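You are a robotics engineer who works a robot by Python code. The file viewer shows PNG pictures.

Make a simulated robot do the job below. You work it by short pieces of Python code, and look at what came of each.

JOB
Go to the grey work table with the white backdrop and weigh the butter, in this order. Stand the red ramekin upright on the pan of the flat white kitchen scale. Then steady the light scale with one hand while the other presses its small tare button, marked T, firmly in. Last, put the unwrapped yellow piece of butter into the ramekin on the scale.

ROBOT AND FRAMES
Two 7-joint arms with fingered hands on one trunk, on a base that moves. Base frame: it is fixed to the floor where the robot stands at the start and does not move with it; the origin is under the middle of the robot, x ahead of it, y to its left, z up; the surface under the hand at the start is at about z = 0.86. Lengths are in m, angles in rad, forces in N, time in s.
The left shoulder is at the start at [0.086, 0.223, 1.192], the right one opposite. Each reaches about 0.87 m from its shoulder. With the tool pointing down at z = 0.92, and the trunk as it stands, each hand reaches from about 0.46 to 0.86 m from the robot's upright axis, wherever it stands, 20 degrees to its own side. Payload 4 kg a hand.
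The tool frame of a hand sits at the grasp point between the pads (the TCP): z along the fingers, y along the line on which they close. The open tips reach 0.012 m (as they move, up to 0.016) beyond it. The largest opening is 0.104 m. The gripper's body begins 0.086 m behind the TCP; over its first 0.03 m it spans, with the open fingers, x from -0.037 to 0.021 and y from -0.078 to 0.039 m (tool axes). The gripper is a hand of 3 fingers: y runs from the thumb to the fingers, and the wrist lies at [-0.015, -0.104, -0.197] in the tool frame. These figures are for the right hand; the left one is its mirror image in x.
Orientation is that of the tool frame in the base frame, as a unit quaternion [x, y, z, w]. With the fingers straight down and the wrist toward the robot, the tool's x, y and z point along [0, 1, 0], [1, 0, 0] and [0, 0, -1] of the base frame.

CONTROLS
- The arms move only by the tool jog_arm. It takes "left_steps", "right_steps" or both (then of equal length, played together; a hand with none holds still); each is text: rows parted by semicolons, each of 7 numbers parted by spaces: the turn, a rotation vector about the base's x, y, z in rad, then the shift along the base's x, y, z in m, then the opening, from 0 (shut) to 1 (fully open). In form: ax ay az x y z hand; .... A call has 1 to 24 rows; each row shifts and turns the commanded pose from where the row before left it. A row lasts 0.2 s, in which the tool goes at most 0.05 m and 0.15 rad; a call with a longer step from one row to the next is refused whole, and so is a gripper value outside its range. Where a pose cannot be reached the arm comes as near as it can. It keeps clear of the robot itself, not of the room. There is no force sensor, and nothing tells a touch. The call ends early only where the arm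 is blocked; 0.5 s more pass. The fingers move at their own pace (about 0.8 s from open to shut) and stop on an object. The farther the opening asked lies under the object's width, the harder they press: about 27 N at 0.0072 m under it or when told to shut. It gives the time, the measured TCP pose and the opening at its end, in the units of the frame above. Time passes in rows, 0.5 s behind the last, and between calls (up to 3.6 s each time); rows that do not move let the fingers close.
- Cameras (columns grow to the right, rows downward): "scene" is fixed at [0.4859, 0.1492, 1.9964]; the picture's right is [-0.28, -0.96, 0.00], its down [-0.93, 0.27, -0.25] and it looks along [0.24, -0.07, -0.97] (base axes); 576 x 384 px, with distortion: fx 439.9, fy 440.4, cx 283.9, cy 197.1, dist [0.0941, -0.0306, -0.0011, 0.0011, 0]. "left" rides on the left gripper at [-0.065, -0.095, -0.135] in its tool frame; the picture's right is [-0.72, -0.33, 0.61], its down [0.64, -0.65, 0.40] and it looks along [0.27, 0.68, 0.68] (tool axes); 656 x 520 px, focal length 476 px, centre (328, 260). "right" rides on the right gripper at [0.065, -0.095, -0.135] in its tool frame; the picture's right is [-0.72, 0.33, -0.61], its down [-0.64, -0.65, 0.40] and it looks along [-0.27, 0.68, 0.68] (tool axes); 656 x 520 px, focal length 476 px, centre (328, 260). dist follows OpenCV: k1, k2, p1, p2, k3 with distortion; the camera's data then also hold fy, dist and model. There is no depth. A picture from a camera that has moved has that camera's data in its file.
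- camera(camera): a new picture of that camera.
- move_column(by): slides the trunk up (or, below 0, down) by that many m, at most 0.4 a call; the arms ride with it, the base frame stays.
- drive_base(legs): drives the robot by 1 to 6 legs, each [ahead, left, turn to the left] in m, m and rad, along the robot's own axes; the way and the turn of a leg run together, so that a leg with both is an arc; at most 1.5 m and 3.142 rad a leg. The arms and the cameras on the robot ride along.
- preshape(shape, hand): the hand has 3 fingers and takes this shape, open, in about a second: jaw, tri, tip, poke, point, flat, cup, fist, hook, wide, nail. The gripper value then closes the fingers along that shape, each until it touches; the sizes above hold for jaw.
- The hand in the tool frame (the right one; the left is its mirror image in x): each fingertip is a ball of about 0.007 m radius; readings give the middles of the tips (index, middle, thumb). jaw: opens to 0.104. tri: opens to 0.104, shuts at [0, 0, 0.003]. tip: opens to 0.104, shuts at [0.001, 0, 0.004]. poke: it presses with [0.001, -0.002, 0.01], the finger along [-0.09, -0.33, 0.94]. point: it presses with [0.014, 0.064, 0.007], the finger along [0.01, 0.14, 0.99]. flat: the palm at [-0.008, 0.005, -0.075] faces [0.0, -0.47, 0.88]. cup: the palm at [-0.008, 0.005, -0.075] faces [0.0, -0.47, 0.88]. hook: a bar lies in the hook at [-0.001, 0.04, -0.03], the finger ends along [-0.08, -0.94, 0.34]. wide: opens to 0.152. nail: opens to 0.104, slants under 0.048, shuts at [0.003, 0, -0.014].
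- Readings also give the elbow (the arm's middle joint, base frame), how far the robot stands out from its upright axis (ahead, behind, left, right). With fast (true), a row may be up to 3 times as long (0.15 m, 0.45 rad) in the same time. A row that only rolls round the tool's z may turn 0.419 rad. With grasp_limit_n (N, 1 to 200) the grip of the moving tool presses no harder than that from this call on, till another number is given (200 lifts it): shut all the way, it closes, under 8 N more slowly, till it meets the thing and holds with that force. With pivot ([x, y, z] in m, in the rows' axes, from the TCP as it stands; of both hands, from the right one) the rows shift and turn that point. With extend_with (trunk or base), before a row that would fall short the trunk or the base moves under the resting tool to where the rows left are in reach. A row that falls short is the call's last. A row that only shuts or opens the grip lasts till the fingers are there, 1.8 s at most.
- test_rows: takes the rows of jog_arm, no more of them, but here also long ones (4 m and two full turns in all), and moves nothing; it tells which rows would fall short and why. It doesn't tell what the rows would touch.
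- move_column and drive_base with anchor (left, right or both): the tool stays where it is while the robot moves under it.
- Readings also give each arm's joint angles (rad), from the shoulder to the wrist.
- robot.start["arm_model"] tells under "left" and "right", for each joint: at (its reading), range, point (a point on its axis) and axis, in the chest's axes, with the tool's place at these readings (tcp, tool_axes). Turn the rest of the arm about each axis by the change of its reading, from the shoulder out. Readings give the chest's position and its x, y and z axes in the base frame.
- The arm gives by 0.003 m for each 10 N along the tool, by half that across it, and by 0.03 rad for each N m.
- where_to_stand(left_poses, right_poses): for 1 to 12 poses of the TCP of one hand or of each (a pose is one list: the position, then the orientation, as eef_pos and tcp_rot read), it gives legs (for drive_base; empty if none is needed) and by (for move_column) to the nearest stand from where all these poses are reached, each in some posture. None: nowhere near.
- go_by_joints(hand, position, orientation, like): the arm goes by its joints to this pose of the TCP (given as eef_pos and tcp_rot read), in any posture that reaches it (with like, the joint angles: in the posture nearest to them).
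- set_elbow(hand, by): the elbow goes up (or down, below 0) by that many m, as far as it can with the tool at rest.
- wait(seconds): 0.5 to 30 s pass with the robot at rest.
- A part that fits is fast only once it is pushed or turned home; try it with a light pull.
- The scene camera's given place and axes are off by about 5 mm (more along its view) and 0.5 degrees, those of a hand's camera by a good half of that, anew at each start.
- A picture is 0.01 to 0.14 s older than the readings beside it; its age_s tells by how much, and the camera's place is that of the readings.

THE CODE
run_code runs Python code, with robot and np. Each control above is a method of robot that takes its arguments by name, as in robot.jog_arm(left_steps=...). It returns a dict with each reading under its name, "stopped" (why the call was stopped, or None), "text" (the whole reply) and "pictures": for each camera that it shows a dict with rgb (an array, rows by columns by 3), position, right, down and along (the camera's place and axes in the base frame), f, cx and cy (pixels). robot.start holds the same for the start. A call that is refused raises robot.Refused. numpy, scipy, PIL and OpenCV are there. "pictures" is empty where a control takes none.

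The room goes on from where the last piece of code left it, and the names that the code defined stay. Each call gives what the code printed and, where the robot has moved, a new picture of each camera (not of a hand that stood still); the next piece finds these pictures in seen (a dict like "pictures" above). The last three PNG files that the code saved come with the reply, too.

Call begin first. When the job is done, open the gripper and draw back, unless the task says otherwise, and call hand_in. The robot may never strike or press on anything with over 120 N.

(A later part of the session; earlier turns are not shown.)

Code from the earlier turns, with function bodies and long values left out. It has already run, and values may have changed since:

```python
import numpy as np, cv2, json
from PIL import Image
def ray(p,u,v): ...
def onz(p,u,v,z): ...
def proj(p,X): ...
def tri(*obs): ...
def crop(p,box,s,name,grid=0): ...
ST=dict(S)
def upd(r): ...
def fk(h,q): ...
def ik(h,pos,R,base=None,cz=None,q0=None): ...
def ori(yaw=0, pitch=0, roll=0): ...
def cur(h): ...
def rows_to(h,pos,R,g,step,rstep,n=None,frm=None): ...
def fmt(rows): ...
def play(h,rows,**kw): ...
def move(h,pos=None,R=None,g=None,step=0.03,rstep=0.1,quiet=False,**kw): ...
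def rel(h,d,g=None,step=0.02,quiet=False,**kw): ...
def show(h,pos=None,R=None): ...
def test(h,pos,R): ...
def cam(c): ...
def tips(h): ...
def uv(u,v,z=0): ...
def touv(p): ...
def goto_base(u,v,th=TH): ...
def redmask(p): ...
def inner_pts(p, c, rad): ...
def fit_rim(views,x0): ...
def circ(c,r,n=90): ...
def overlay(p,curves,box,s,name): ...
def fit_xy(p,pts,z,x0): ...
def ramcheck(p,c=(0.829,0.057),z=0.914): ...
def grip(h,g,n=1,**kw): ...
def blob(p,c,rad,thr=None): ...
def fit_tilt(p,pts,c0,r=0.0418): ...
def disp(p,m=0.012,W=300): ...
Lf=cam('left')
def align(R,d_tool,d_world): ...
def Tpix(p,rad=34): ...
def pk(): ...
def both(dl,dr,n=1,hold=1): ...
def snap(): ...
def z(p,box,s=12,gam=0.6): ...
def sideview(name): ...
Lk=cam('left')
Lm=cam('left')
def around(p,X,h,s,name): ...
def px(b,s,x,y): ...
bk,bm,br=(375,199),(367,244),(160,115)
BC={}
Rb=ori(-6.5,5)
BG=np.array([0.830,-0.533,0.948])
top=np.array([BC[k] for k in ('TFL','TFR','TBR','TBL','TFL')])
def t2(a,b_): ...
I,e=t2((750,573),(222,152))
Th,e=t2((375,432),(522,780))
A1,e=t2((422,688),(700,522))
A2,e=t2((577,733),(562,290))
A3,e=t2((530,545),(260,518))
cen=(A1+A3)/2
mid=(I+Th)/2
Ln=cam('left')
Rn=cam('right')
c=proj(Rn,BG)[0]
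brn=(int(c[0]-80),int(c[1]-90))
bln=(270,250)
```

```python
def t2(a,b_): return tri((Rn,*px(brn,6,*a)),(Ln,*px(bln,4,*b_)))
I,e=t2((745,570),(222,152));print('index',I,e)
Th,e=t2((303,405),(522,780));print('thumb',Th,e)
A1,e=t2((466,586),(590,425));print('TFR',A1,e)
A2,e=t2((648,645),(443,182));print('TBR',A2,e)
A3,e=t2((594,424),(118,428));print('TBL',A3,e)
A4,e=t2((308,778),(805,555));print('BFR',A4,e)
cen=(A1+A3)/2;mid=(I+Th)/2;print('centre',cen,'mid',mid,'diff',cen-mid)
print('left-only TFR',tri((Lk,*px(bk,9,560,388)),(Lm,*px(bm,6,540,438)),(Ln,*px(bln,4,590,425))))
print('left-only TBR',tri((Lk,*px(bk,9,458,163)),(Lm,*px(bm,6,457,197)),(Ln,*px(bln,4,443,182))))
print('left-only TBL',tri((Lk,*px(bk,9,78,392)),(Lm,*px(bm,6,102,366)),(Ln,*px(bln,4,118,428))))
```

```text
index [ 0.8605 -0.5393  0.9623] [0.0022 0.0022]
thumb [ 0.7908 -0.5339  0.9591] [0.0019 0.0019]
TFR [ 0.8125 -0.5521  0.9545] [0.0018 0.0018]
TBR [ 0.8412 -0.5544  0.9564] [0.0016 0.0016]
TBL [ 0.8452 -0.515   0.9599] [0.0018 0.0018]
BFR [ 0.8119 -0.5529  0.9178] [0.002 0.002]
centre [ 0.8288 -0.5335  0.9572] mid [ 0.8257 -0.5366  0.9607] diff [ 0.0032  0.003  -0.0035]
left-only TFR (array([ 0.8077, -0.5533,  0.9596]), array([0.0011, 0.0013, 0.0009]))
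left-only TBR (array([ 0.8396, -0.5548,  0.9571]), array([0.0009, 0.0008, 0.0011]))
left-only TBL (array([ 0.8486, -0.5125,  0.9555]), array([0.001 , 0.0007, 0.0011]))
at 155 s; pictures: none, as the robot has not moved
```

```python
r=rel('left',[0.0022,0.0022,0])
r=rel('left',[0,0,-0.013],step=0.005)
r=grip('left',0.40,grasp_limit_n=5)
Lo=cam('left');Ro=cam('right')
r=grip('left',0.0,n=3,grasp_limit_n=5)
r=upd(robot.wait(seconds=0.5));show('left');print(tips('left'))
Lq=cam('left');Rq=cam('right')
bx=(brn[0],brn[1],brn[0]+160,brn[1]+160)
Image.fromarray(np.hstack([z(Ro,bx,5,0.7),z(Rq,bx,5,0.7)])).save('a.png')
Image.fromarray(np.hstack([z(Lo,(270,250,510,510),3,0.7),z(Lq,(270,250,510,510),3,0.7)])).save('b.png')
```

```text
left t 155.6 pos [ 0.8337 -0.526   0.9556] err None rerr None w 0.056 q [1.175, 0.672, -1.0, 1.218, 0.897, -0.99, 0.625] elbow [0.4363, -0.3347, 1.1405]
left t 157.3 pos [ 0.8353 -0.5263  0.9437] err None rerr None w 0.056 q [1.159, 0.661, -1.004, 1.208, 0.881, -0.972, 0.628] elbow [0.432, -0.334, 1.1316]
left t 158.2 pos [ 0.8347 -0.5268  0.9427] err None rerr None w 0.0402 q [1.159, 0.66, -1.004, 1.206, 0.881, -0.97, 0.627] elbow [0.432, -0.334, 1.1316]
tips [[-0.0005, 0.0247, 0.0045], [0.0086, -0.0045, -0.0489], [0.0003, -0.0271, 0.0031]]
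left t 160.0 pos [ 0.8355 -0.5276  0.944 ] err None rerr None w 0.0222 q [1.161, 0.66, -1.004, 1.206, 0.881, -0.972, 0.627] elbow [0.4352, -0.3392, 1.1336]
tips [[0.0, 0.0192, 0.004], [0.0088, -0.0037, -0.0509], [-0.0007, -0.022, 0.0029]]
left t 160.5 pos [ 0.8353 -0.5276  0.9439] err None rerr None w 0.0228 q [1.161, 0.66, -1.004, 1.206, 0.881, -0.972, 0.627] elbow [0.4342, -0.3351, 1.1356]
[[ 0.8537 -0.5297  0.9417]
 [ 0.8286 -0.5175  0.9992]
 [ 0.8145 -0.5252  0.939 ]]
at 160 s; pictures: scene, left, a.png, b.png
```

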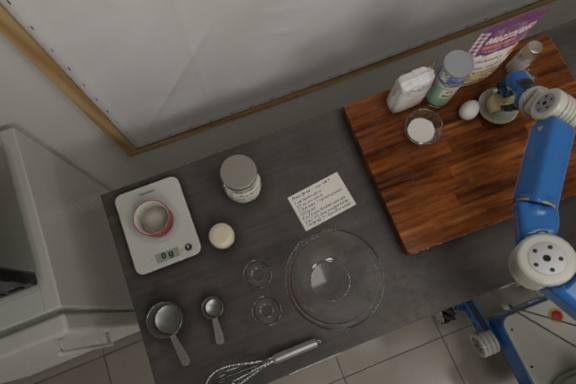

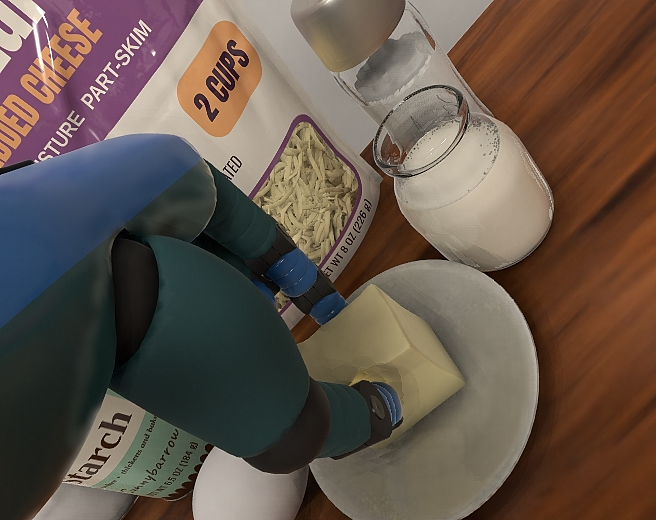

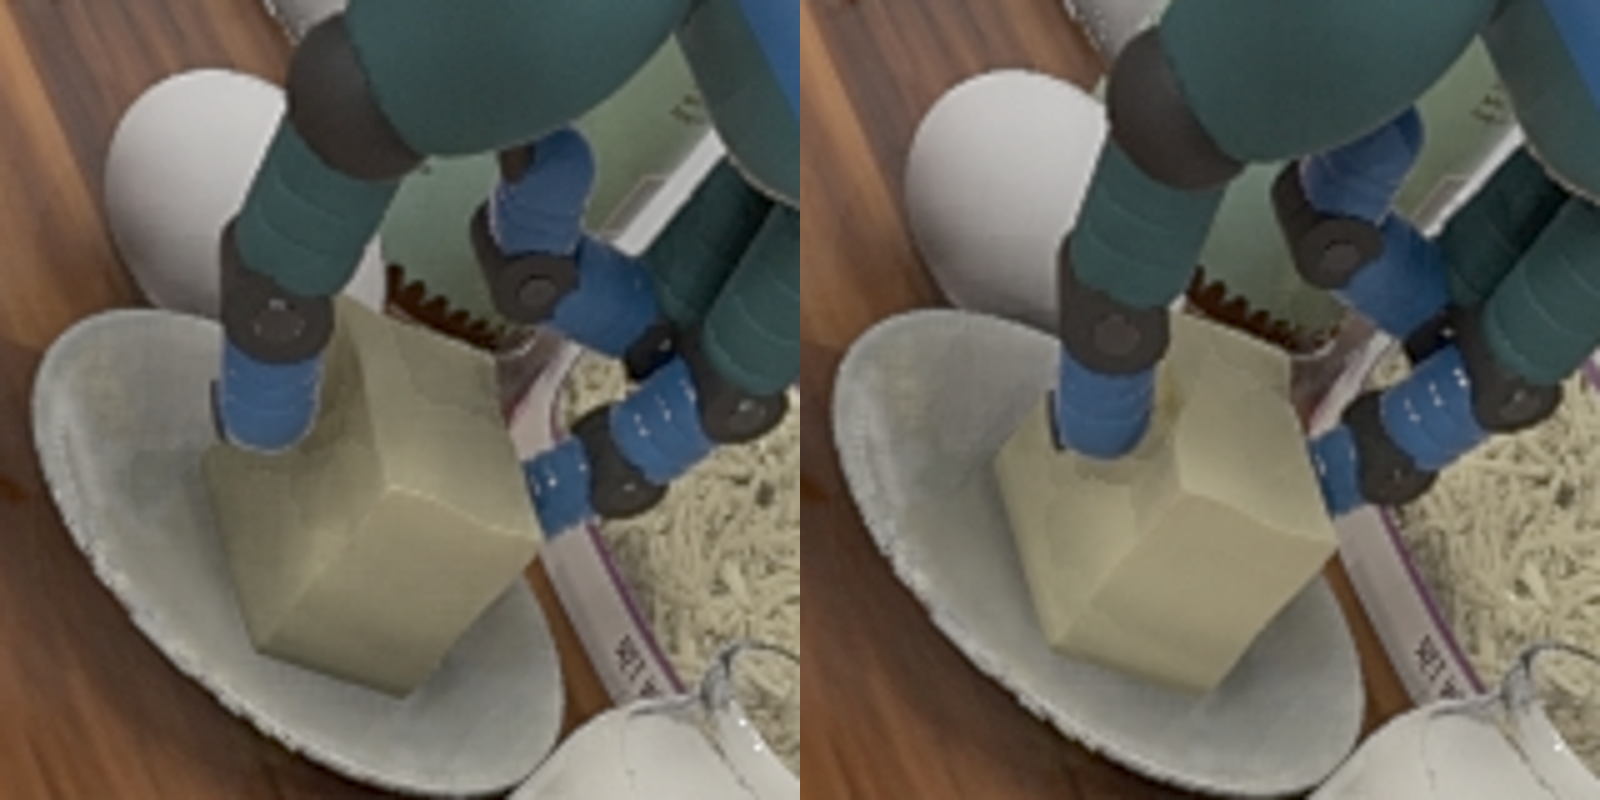

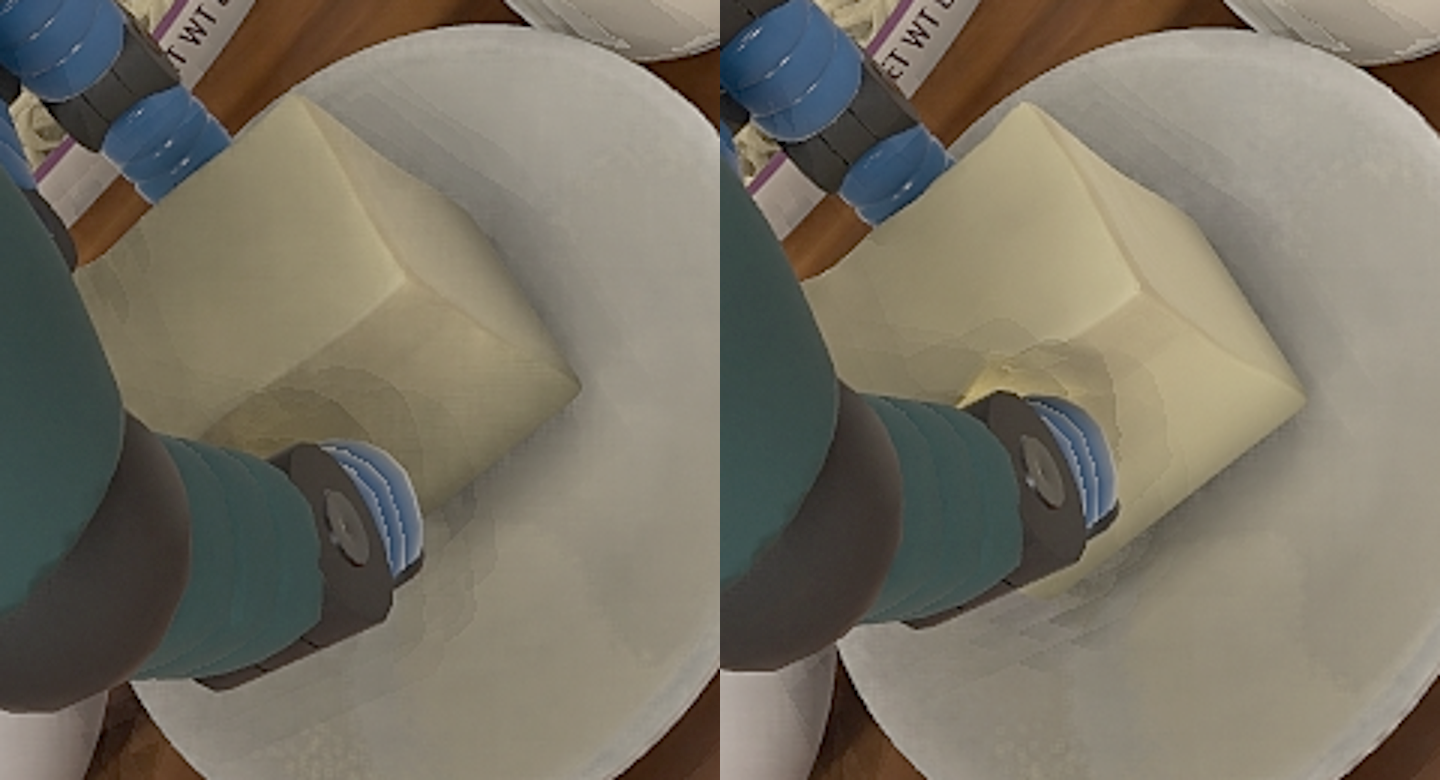

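```python
r=grip('left',0.0,n=1,grasp_limit_n=3)
r=rel('left',[0,0,0.02],step=0.004)
L_a=cam('left');R_a=cam('right')
r=upd(robot.wait(seconds=1.5));show('left');print(ST['left_fingertips'])
L_b=cam('left');R_b=cam('right')
bx2=(brn[0],brn[1]-15,brn[0]+160,brn[1]+145)
Image.fromarray(np.hstack([z(R_a,bx2,5,0.7),z(R_b,bx2,5,0.7)])).save('a.png')
Image.fromarray(np.hstack([z(L_a,(270,250,510,510),3,0.7),z(L_b,(270,250,510,510),3,0.7)])).save('b.png')
```

```text
left t 161.2 pos [ 0.8354 -0.5276  0.9439] err None rerr None w 0.0231 q [1.161, 0.66, -1.004, 1.204, 0.883, -0.972, 0.627] elbow [0.4393, -0.337, 1.1324]
tips [[0.0, 0.0183, 0.0037], [0.0094, -0.0031, -0.0563], [0.0001, -0.0222, 0.0033]]
left t 162.8 pos [ 0.8345 -0.5251  0.9648] err None rerr None w 0.0221 q [1.182, 0.675, -0.988, 1.223, 0.902, -1.007, 0.618] elbow [0.4324, -0.3364, 1.1448]
left t 164.3 pos [ 0.8345 -0.525   0.9645] err None rerr None w 0.0221 q [1.182, 0.675, -0.988, 1.225, 0.901, -1.007, 0.618] elbow [0.4324, -0.3364, 1.1448]
[[-0.0003, 0.0167, 0.004], [0.0081, -0.0032, -0.0542], [0.0001, -0.0222, 0.0033]]
at 164 s; pictures: scene, left, a.png, b.png
```

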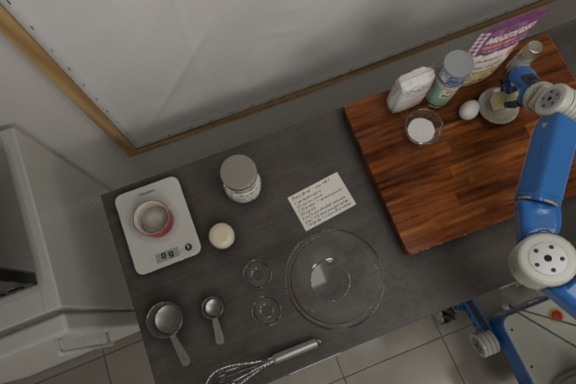

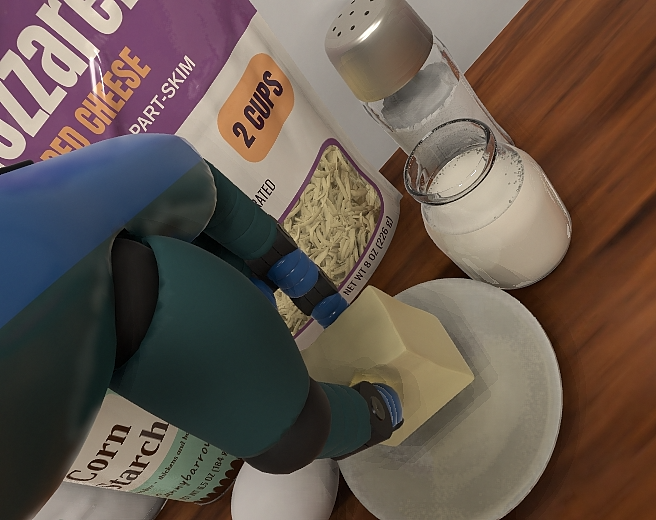

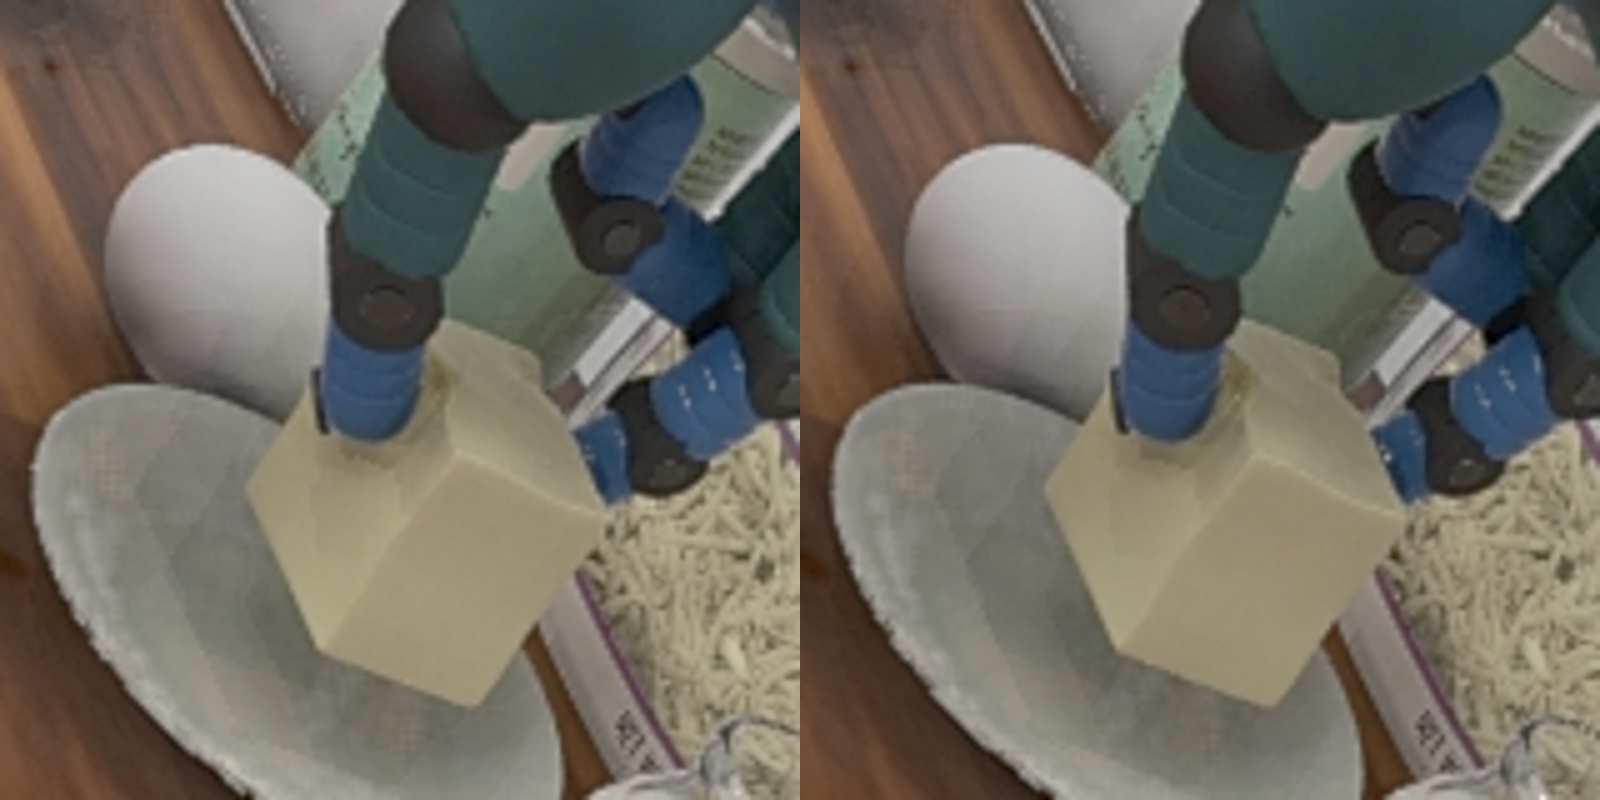

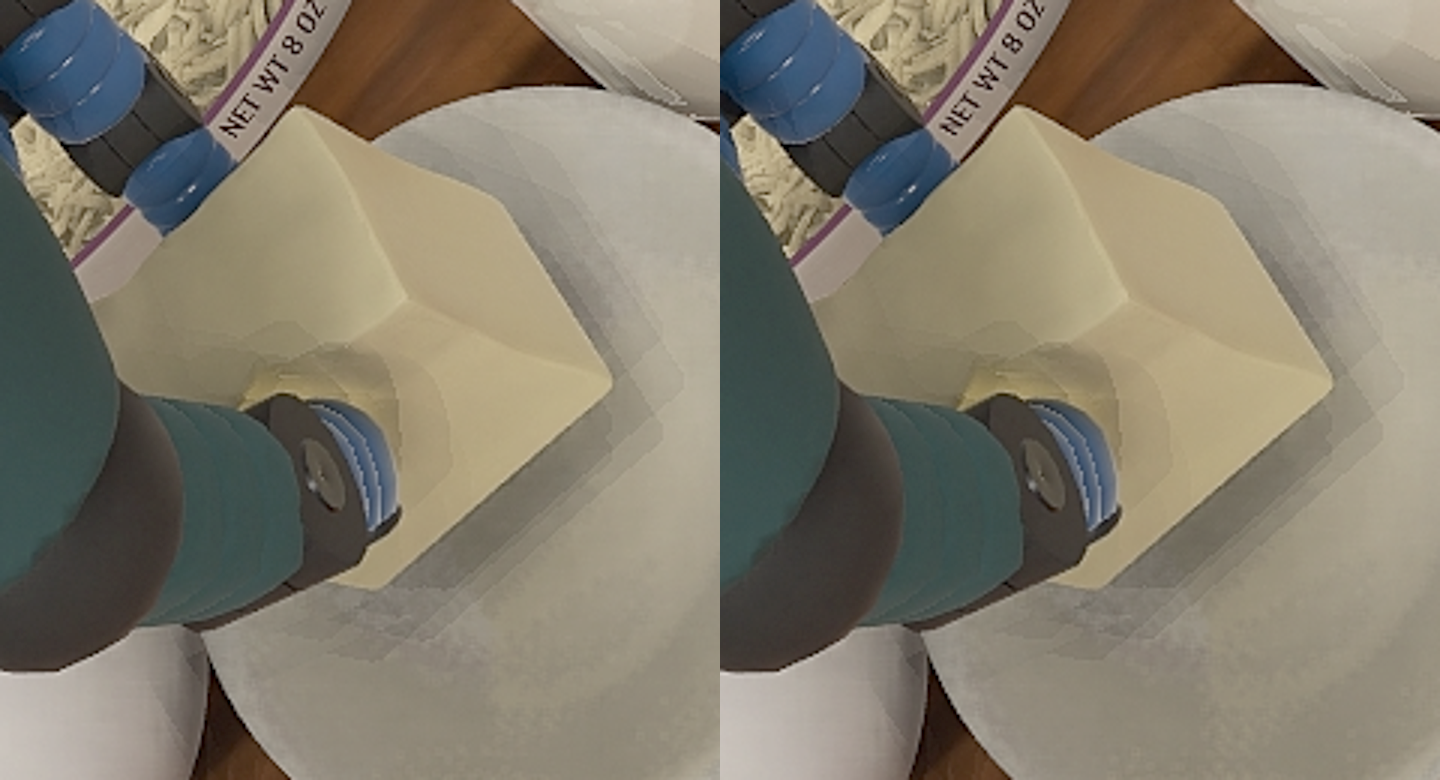

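```python
r=upd(robot.move_column(by=0.03))
r=rel('left',[-0.02,0,0.025],step=0.007)
r=rel('left',[-0.06,0,0.0],step=0.01)
L_c=cam('left')
r=goto_base(0.025,-0.55,th=ST['robot x, y, heading'][2])
r=upd(robot.wait(seconds=0.5));show('left');show('right')
L_d=cam('left')
Image.fromarray(np.hstack([z(L_c,(270,250,510,510),3,0.7),z(L_d,(270,250,510,510),3,0.7)])).save('b.png')
```

```text
left t 166.5 pos [ 0.8144 -0.5243  1.0193] err None rerr None w 0.0221 q [1.19, 0.749, -0.976, 1.358, 0.916, -1.077, 0.67] elbow [0.4286, -0.3165, 1.1821]
left t 168.3 pos [ 0.7532 -0.5264  1.0194] err None rerr None w 0.0221 q [1.105, 0.873, -0.949, 1.66, 0.862, -1.164, 0.817] elbow [0.4011, -0.2764, 1.1768]
base [0.0782, -0.5451, 0.085] uv [ 0.0289 -0.5499  0.    ] stands out [0.717, 0.346, 0.481, 0.51]
left t 170.9 pos [ 0.7408 -0.3638  1.0191] err None rerr None w 0.0221 q [1.1, 0.878, -0.946, 1.662, 0.866, -1.157, 0.815] elbow [0.3882, -0.1156, 1.178]
right t 170.9 pos [ 0.7072 -0.5963  1.0533] err None rerr None w 0.0002 q [1.595, 1.189, -1.648, 1.857, 1.332, -0.457, 0.529] elbow [0.4295, -0.9525, 1.3204]
at 171 s; pictures: scene, right, left, b.png
```

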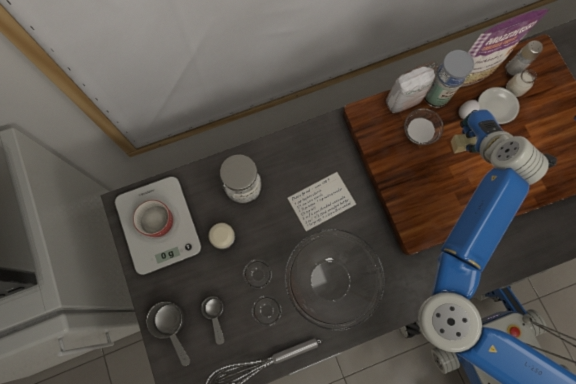

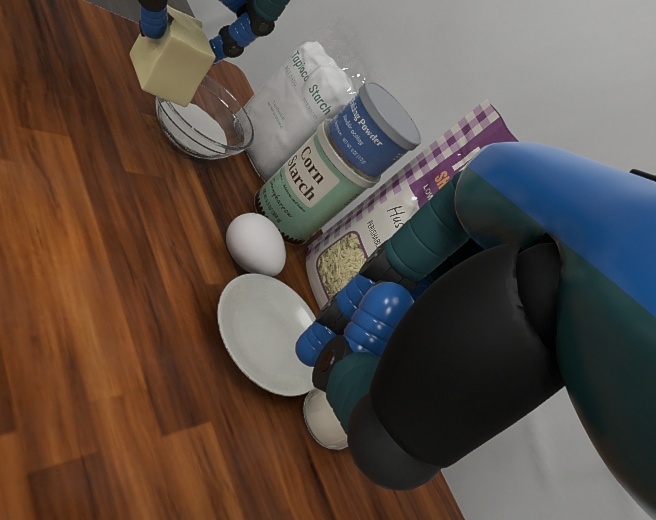

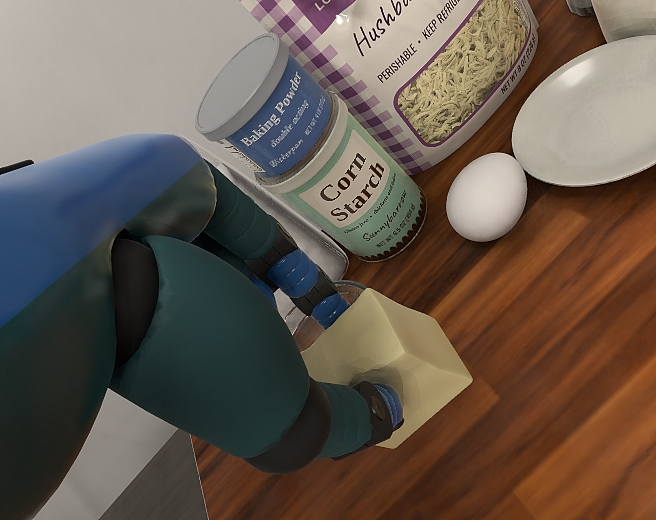

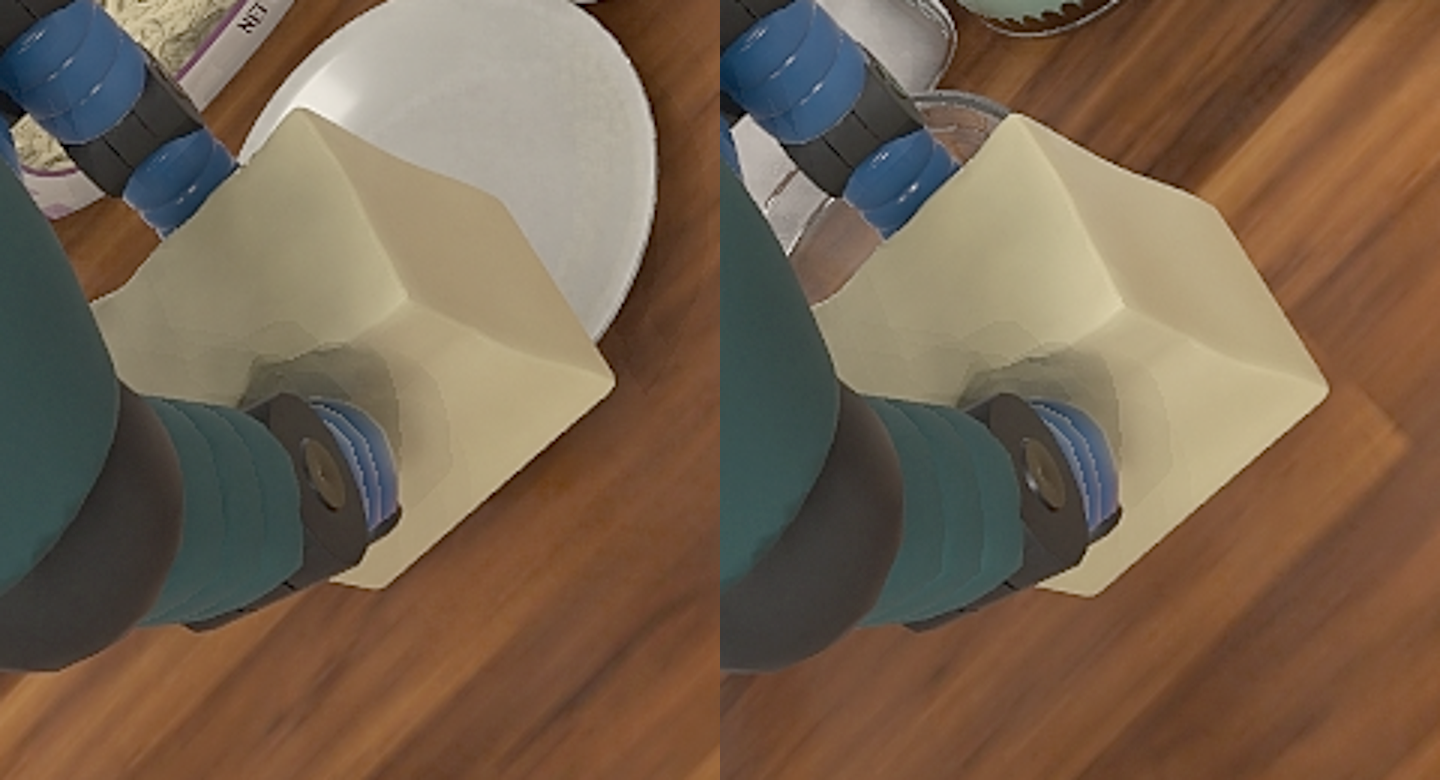

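```python
r=grip('left',0.0,n=1,grasp_limit_n=4)
r=goto_base(0.028,-0.27,th=ST['robot x, y, heading'][2])
L_e=cam('left');print(ST['left_grip_width'])
Image.fromarray(np.hstack([z(L_d,(270,250,510,510),3,0.7),z(L_e,(270,250,510,510),3,0.7)])).save('b.png')
```

```text
left t 173.1 pos [ 0.7417 -0.3635  1.019 ] err None rerr None w 0.0236 q [1.098, 0.88, -0.946, 1.662, 0.866, -1.155, 0.812] elbow [0.3875, -0.1222, 1.1735]
tips [[-0.0003, 0.0167, 0.004], [0.0087, -0.004, -0.0546], [0.0001, -0.0222, 0.0033]]
base [0.0535, -0.266, 0.084] uv [ 0.0294 -0.2697  0.    ] stands out [0.718, 0.345, 0.486, 0.508]
0.0236
at 176 s; pictures: scene, right, left, b.png
```

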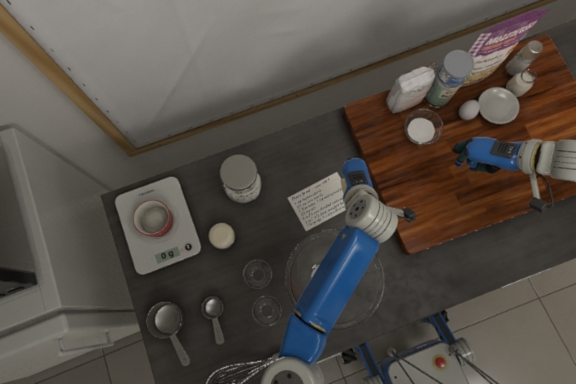

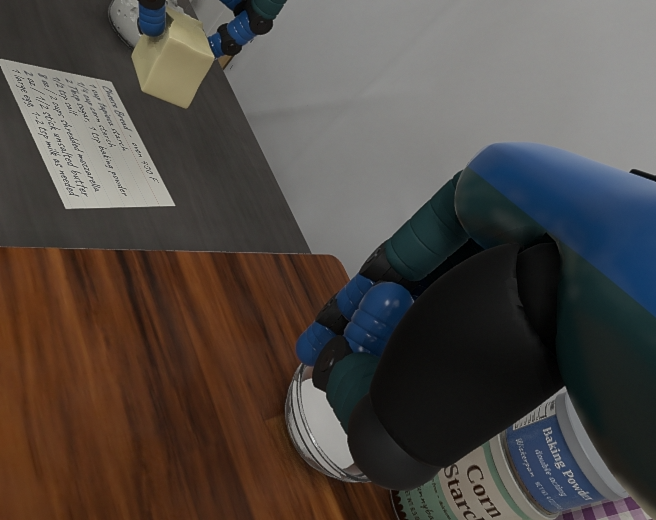

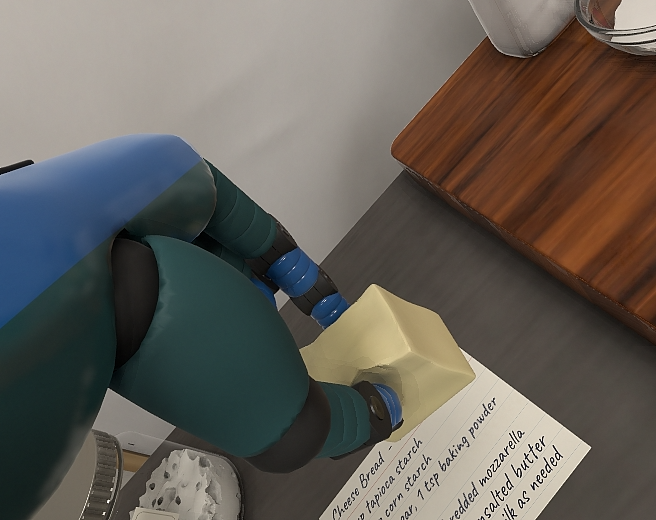

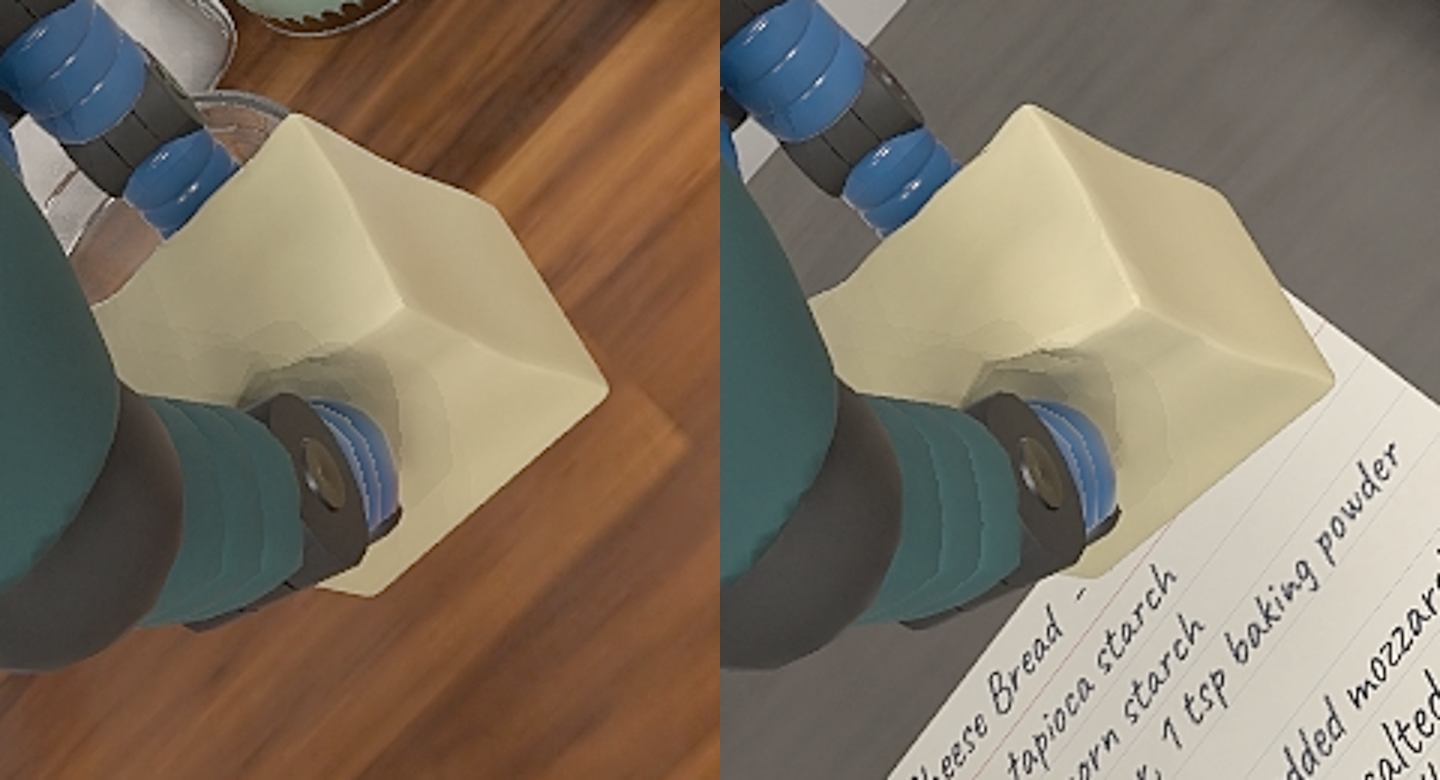

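```python
r=goto_base(0.035,0.2,th=ST['robot x, y, heading'][2])
r=upd(robot.wait(seconds=1.0));show('left');show('right');print(ST['chest position'])
L_f=cam('left');R_f=cam('right')
Image.fromarray(np.hstack([z(L_e,(270,250,510,510),3,0.7),z(L_f,(270,250,510,510),3,0.7)])).save('b.png')
```

```text
base [0.021, 0.2048, 0.08] uv [0.0393 0.2021 0.    ] stands out [0.718, 0.344, 0.483, 0.511]
left t 181.4 pos [0.6821 0.3808 1.0176] err None rerr None w 0.0236 q [1.098, 0.881, -0.946, 1.663, 0.867, -1.154, 0.812] elbow [0.3295, 0.6311, 1.1752]
right t 181.4 pos [0.6462 0.1439 1.0522] err None rerr None w 0.0002 q [1.593, 1.192, -1.648, 1.857, 1.333, -0.456, 0.527] elbow [0.3658, -0.213, 1.3168]
[0.0193, 0.2007, 1.226]
at 181 s; pictures: scene, right, left, b.png
```

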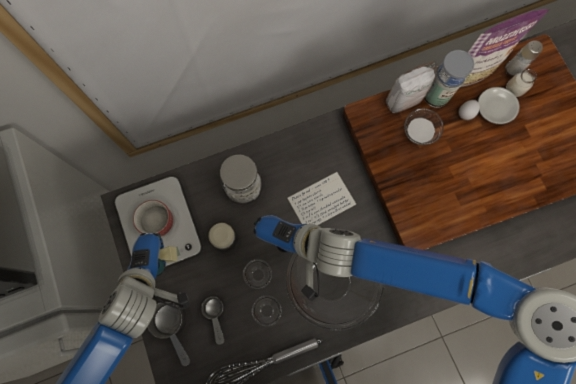

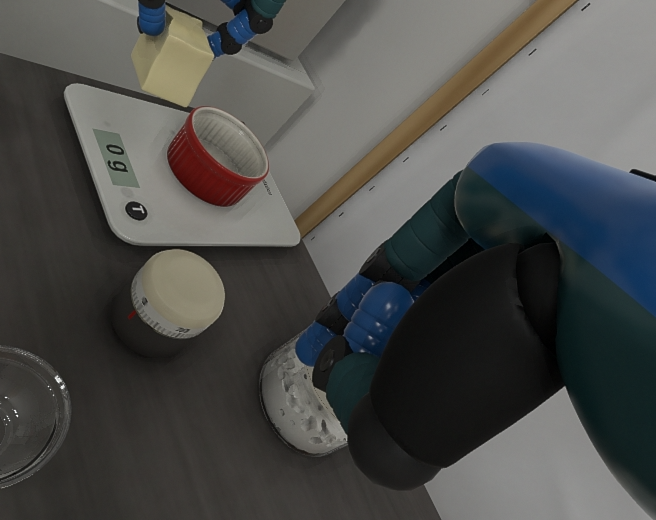

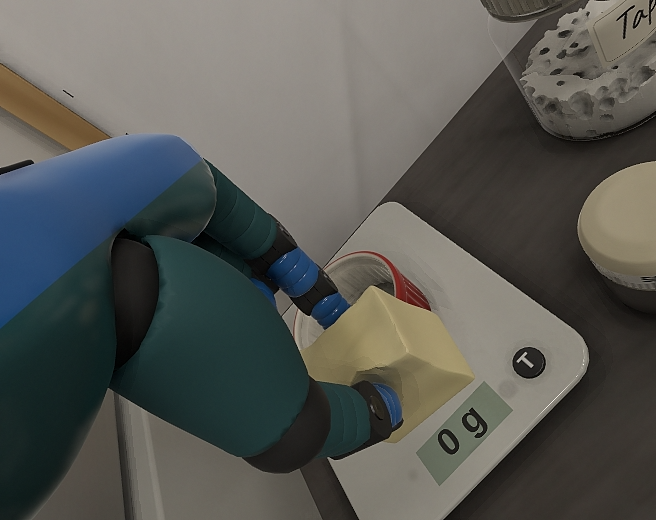

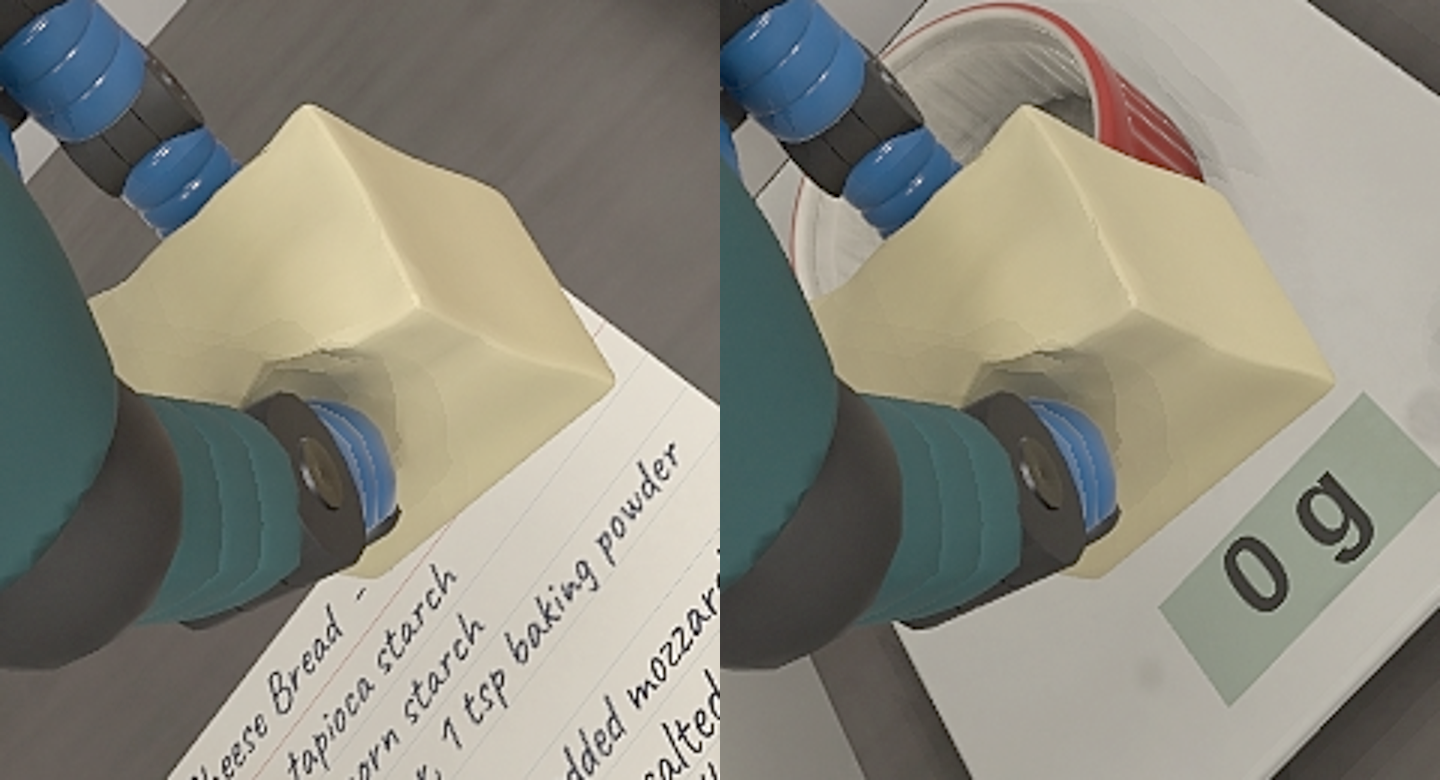

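```python
scn=cam('scene')
pr=inner_pts(R_f,proj(R_f,[0.793,0.402,0.927])[0],70);print(len(pr),fit_xy(R_f,pr,0.927,(0.79,0.4)),fit_xy(R_f,pr,0.932,(0.79,0.4)))
print('scene ram',onz(scn,152.3,217,0.927),'scene T',onz(scn,188,246.6,0.8825))
print('T by right',onz(R_f,*blob(R_f,(136,211),15)[:2],0.8825),'T by left',onz(L_f,*blob(L_f,(529,362),24)[:2],0.8825))
print(ramcheck(Lf,(0.794,0.401),0.927))
Rpl=ori(0,5)
RC=np.array([0.794,0.402,0.927])
for cz,zz in ((1.18,0.975),(1.13,0.92)): print(ik('left',[RC[0],RC[1],zz],Rpl,None,cz)[:2])
r=move('right',[0.66,0.17,1.10],ori(45,8),step=0.02)
r=move('left',[0.74,0.392,1.025],Rpl,step=0.01,rstep=0.03)
r=upd(robot.move_column(by=-0.045))
r=move('left',[RC[0],RC[1],0.978],Rpl,step=0.008)
r=upd(robot.wait(seconds=0.5));show('left')
L_g=cam('left');R_g=cam('right')
```

```text
40 [0.8013 0.4085 0.043 ] [0.7953 0.4022 0.0421]
scene ram [0.789  0.3985 0.927 ] scene T [0.7017 0.339  0.8825]
T by right [0.7098 0.3437 0.8825] T by left [0.7042 0.3404 0.8825]
(array([0.7941, 0.4031, 0.0429]), np.int64(70))
(array([ 1.2581,  0.621 , -0.964 ,  1.0257,  0.9081, -1.0269,  0.6046]), np.float64(6.369904239601491e-07))
(array([ 1.252 ,  0.6181, -0.9669,  1.0231,  0.9039, -1.0189,  0.6068]), np.float64(6.410717213424377e-07))
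right t 182.7 pos [0.6604 0.1725 1.1019] err [0.0004 0.0025 0.0019] rerr [-0.0011 -0.0002 -0.0002] w 0.0002 q [1.691, 1.101, -1.595, 1.735, 1.578, -0.62, 0.368] elbow [0.3763, -0.1811, 1.338]
left t 185.0 pos [0.7417 0.3899 1.0267] err [ 0.0017 -0.0021  0.0017] rerr [-0.0016 -0.0018  0.0042] w 0.0236 q [1.18, 0.757, -0.949, 1.395, 0.834, -1.155, 0.803] elbow [0.3595, 0.5947, 1.1779]
left t 188.1 pos [0.793  0.4026 0.9779] err [-0.001   0.0006 -0.0001] rerr [-0.0028  0.0024 -0.0015] w 0.0236 q [1.253, 0.637, -0.953, 1.066, 0.897, -1.045, 0.623] elbow [0.377, 0.5545, 1.1456]
left t 188.7 pos [0.7929 0.4028 0.9776] err None rerr None w 0.0236 q [1.253, 0.637, -0.955, 1.068, 0.895, -1.045, 0.625] elbow [0.377, 0.5545, 1.1456]
at 189 s; pictures: scene, right, left
```

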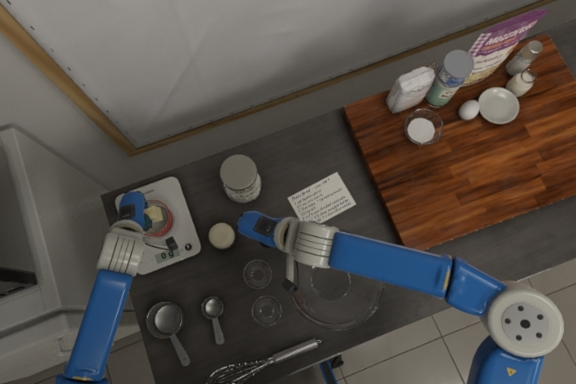

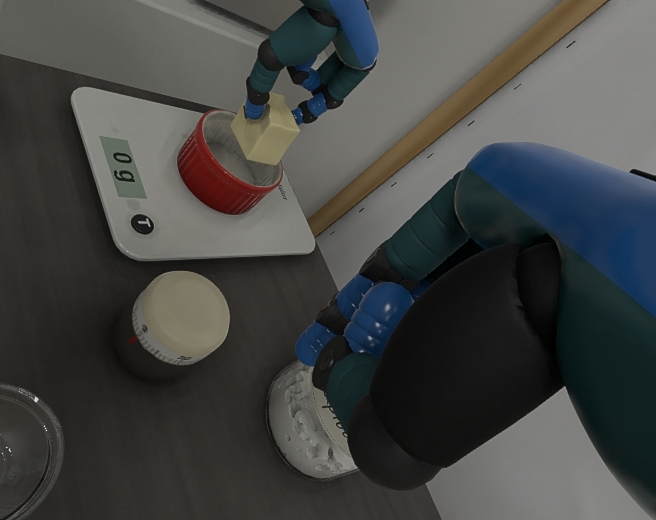

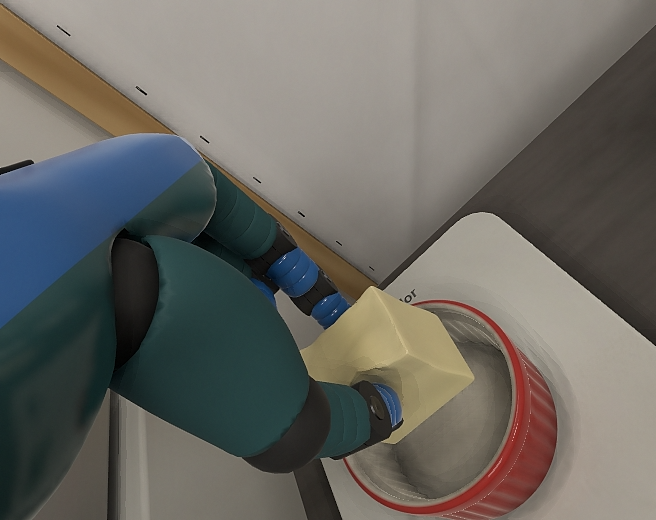

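```python
pg=inner_pts(L_g,(445,420),130);X=np.array([onz(L_g,u,v,0.927) for u,v in pg]);pg=pg[np.abs(np.linalg.norm(X[:,:2]-RC[:2],axis=1)-0.042)<0.008]
print(len(pg),fit_xy(L_g,pg,0.927,RC),fit_xy(L_g,pg,0.931,RC),fit_tilt(L_g,pg,RC,0.042))
r=rel('left',[0.0015,0.001,0])
r=upd(robot.move_column(by=-0.035));r=upd(robot.wait(seconds=0.5));show('left');print(tips('left'))
L_h=cam('left');R_h=cam('right')
c=proj(R_h,RC)[0];bxr=(int(c[0]-90),int(c[1]-90),int(c[0]+90),int(c[1]+70))
Image.fromarray(z(R_h,bxr,6,0.7)).save('a.png')
Image.fromarray(z(L_h,(250,220,550,520),3,0.7)).save('b.png')
```

```text
55 [0.7916 0.4026 0.0427] [0.7892 0.4012 0.0417] (array([ 0.7902,  0.4017,  0.9295, -0.0013, -0.0187]), np.float64(0.000687362649438942))
left t 189.2 pos [0.7951 0.4031 0.9767] err None rerr None w 0.0236 q [1.255, 0.634, -0.953, 1.054, 0.899, -1.042, 0.616] elbow [0.3805, 0.5549, 1.1426]
left t 190.8 pos [0.7956 0.4041 0.9422] err None rerr None w 0.0236 q [1.257, 0.632, -0.96, 1.051, 0.902, -1.037, 0.616] elbow [0.3806, 0.551, 1.1108]
[[0.8119 0.4043 0.939 ]
 [0.7869 0.4129 0.9962]
 [0.7738 0.4042 0.937 ]]
at 191 s; pictures: scene, right, left, a.png, b.png
```

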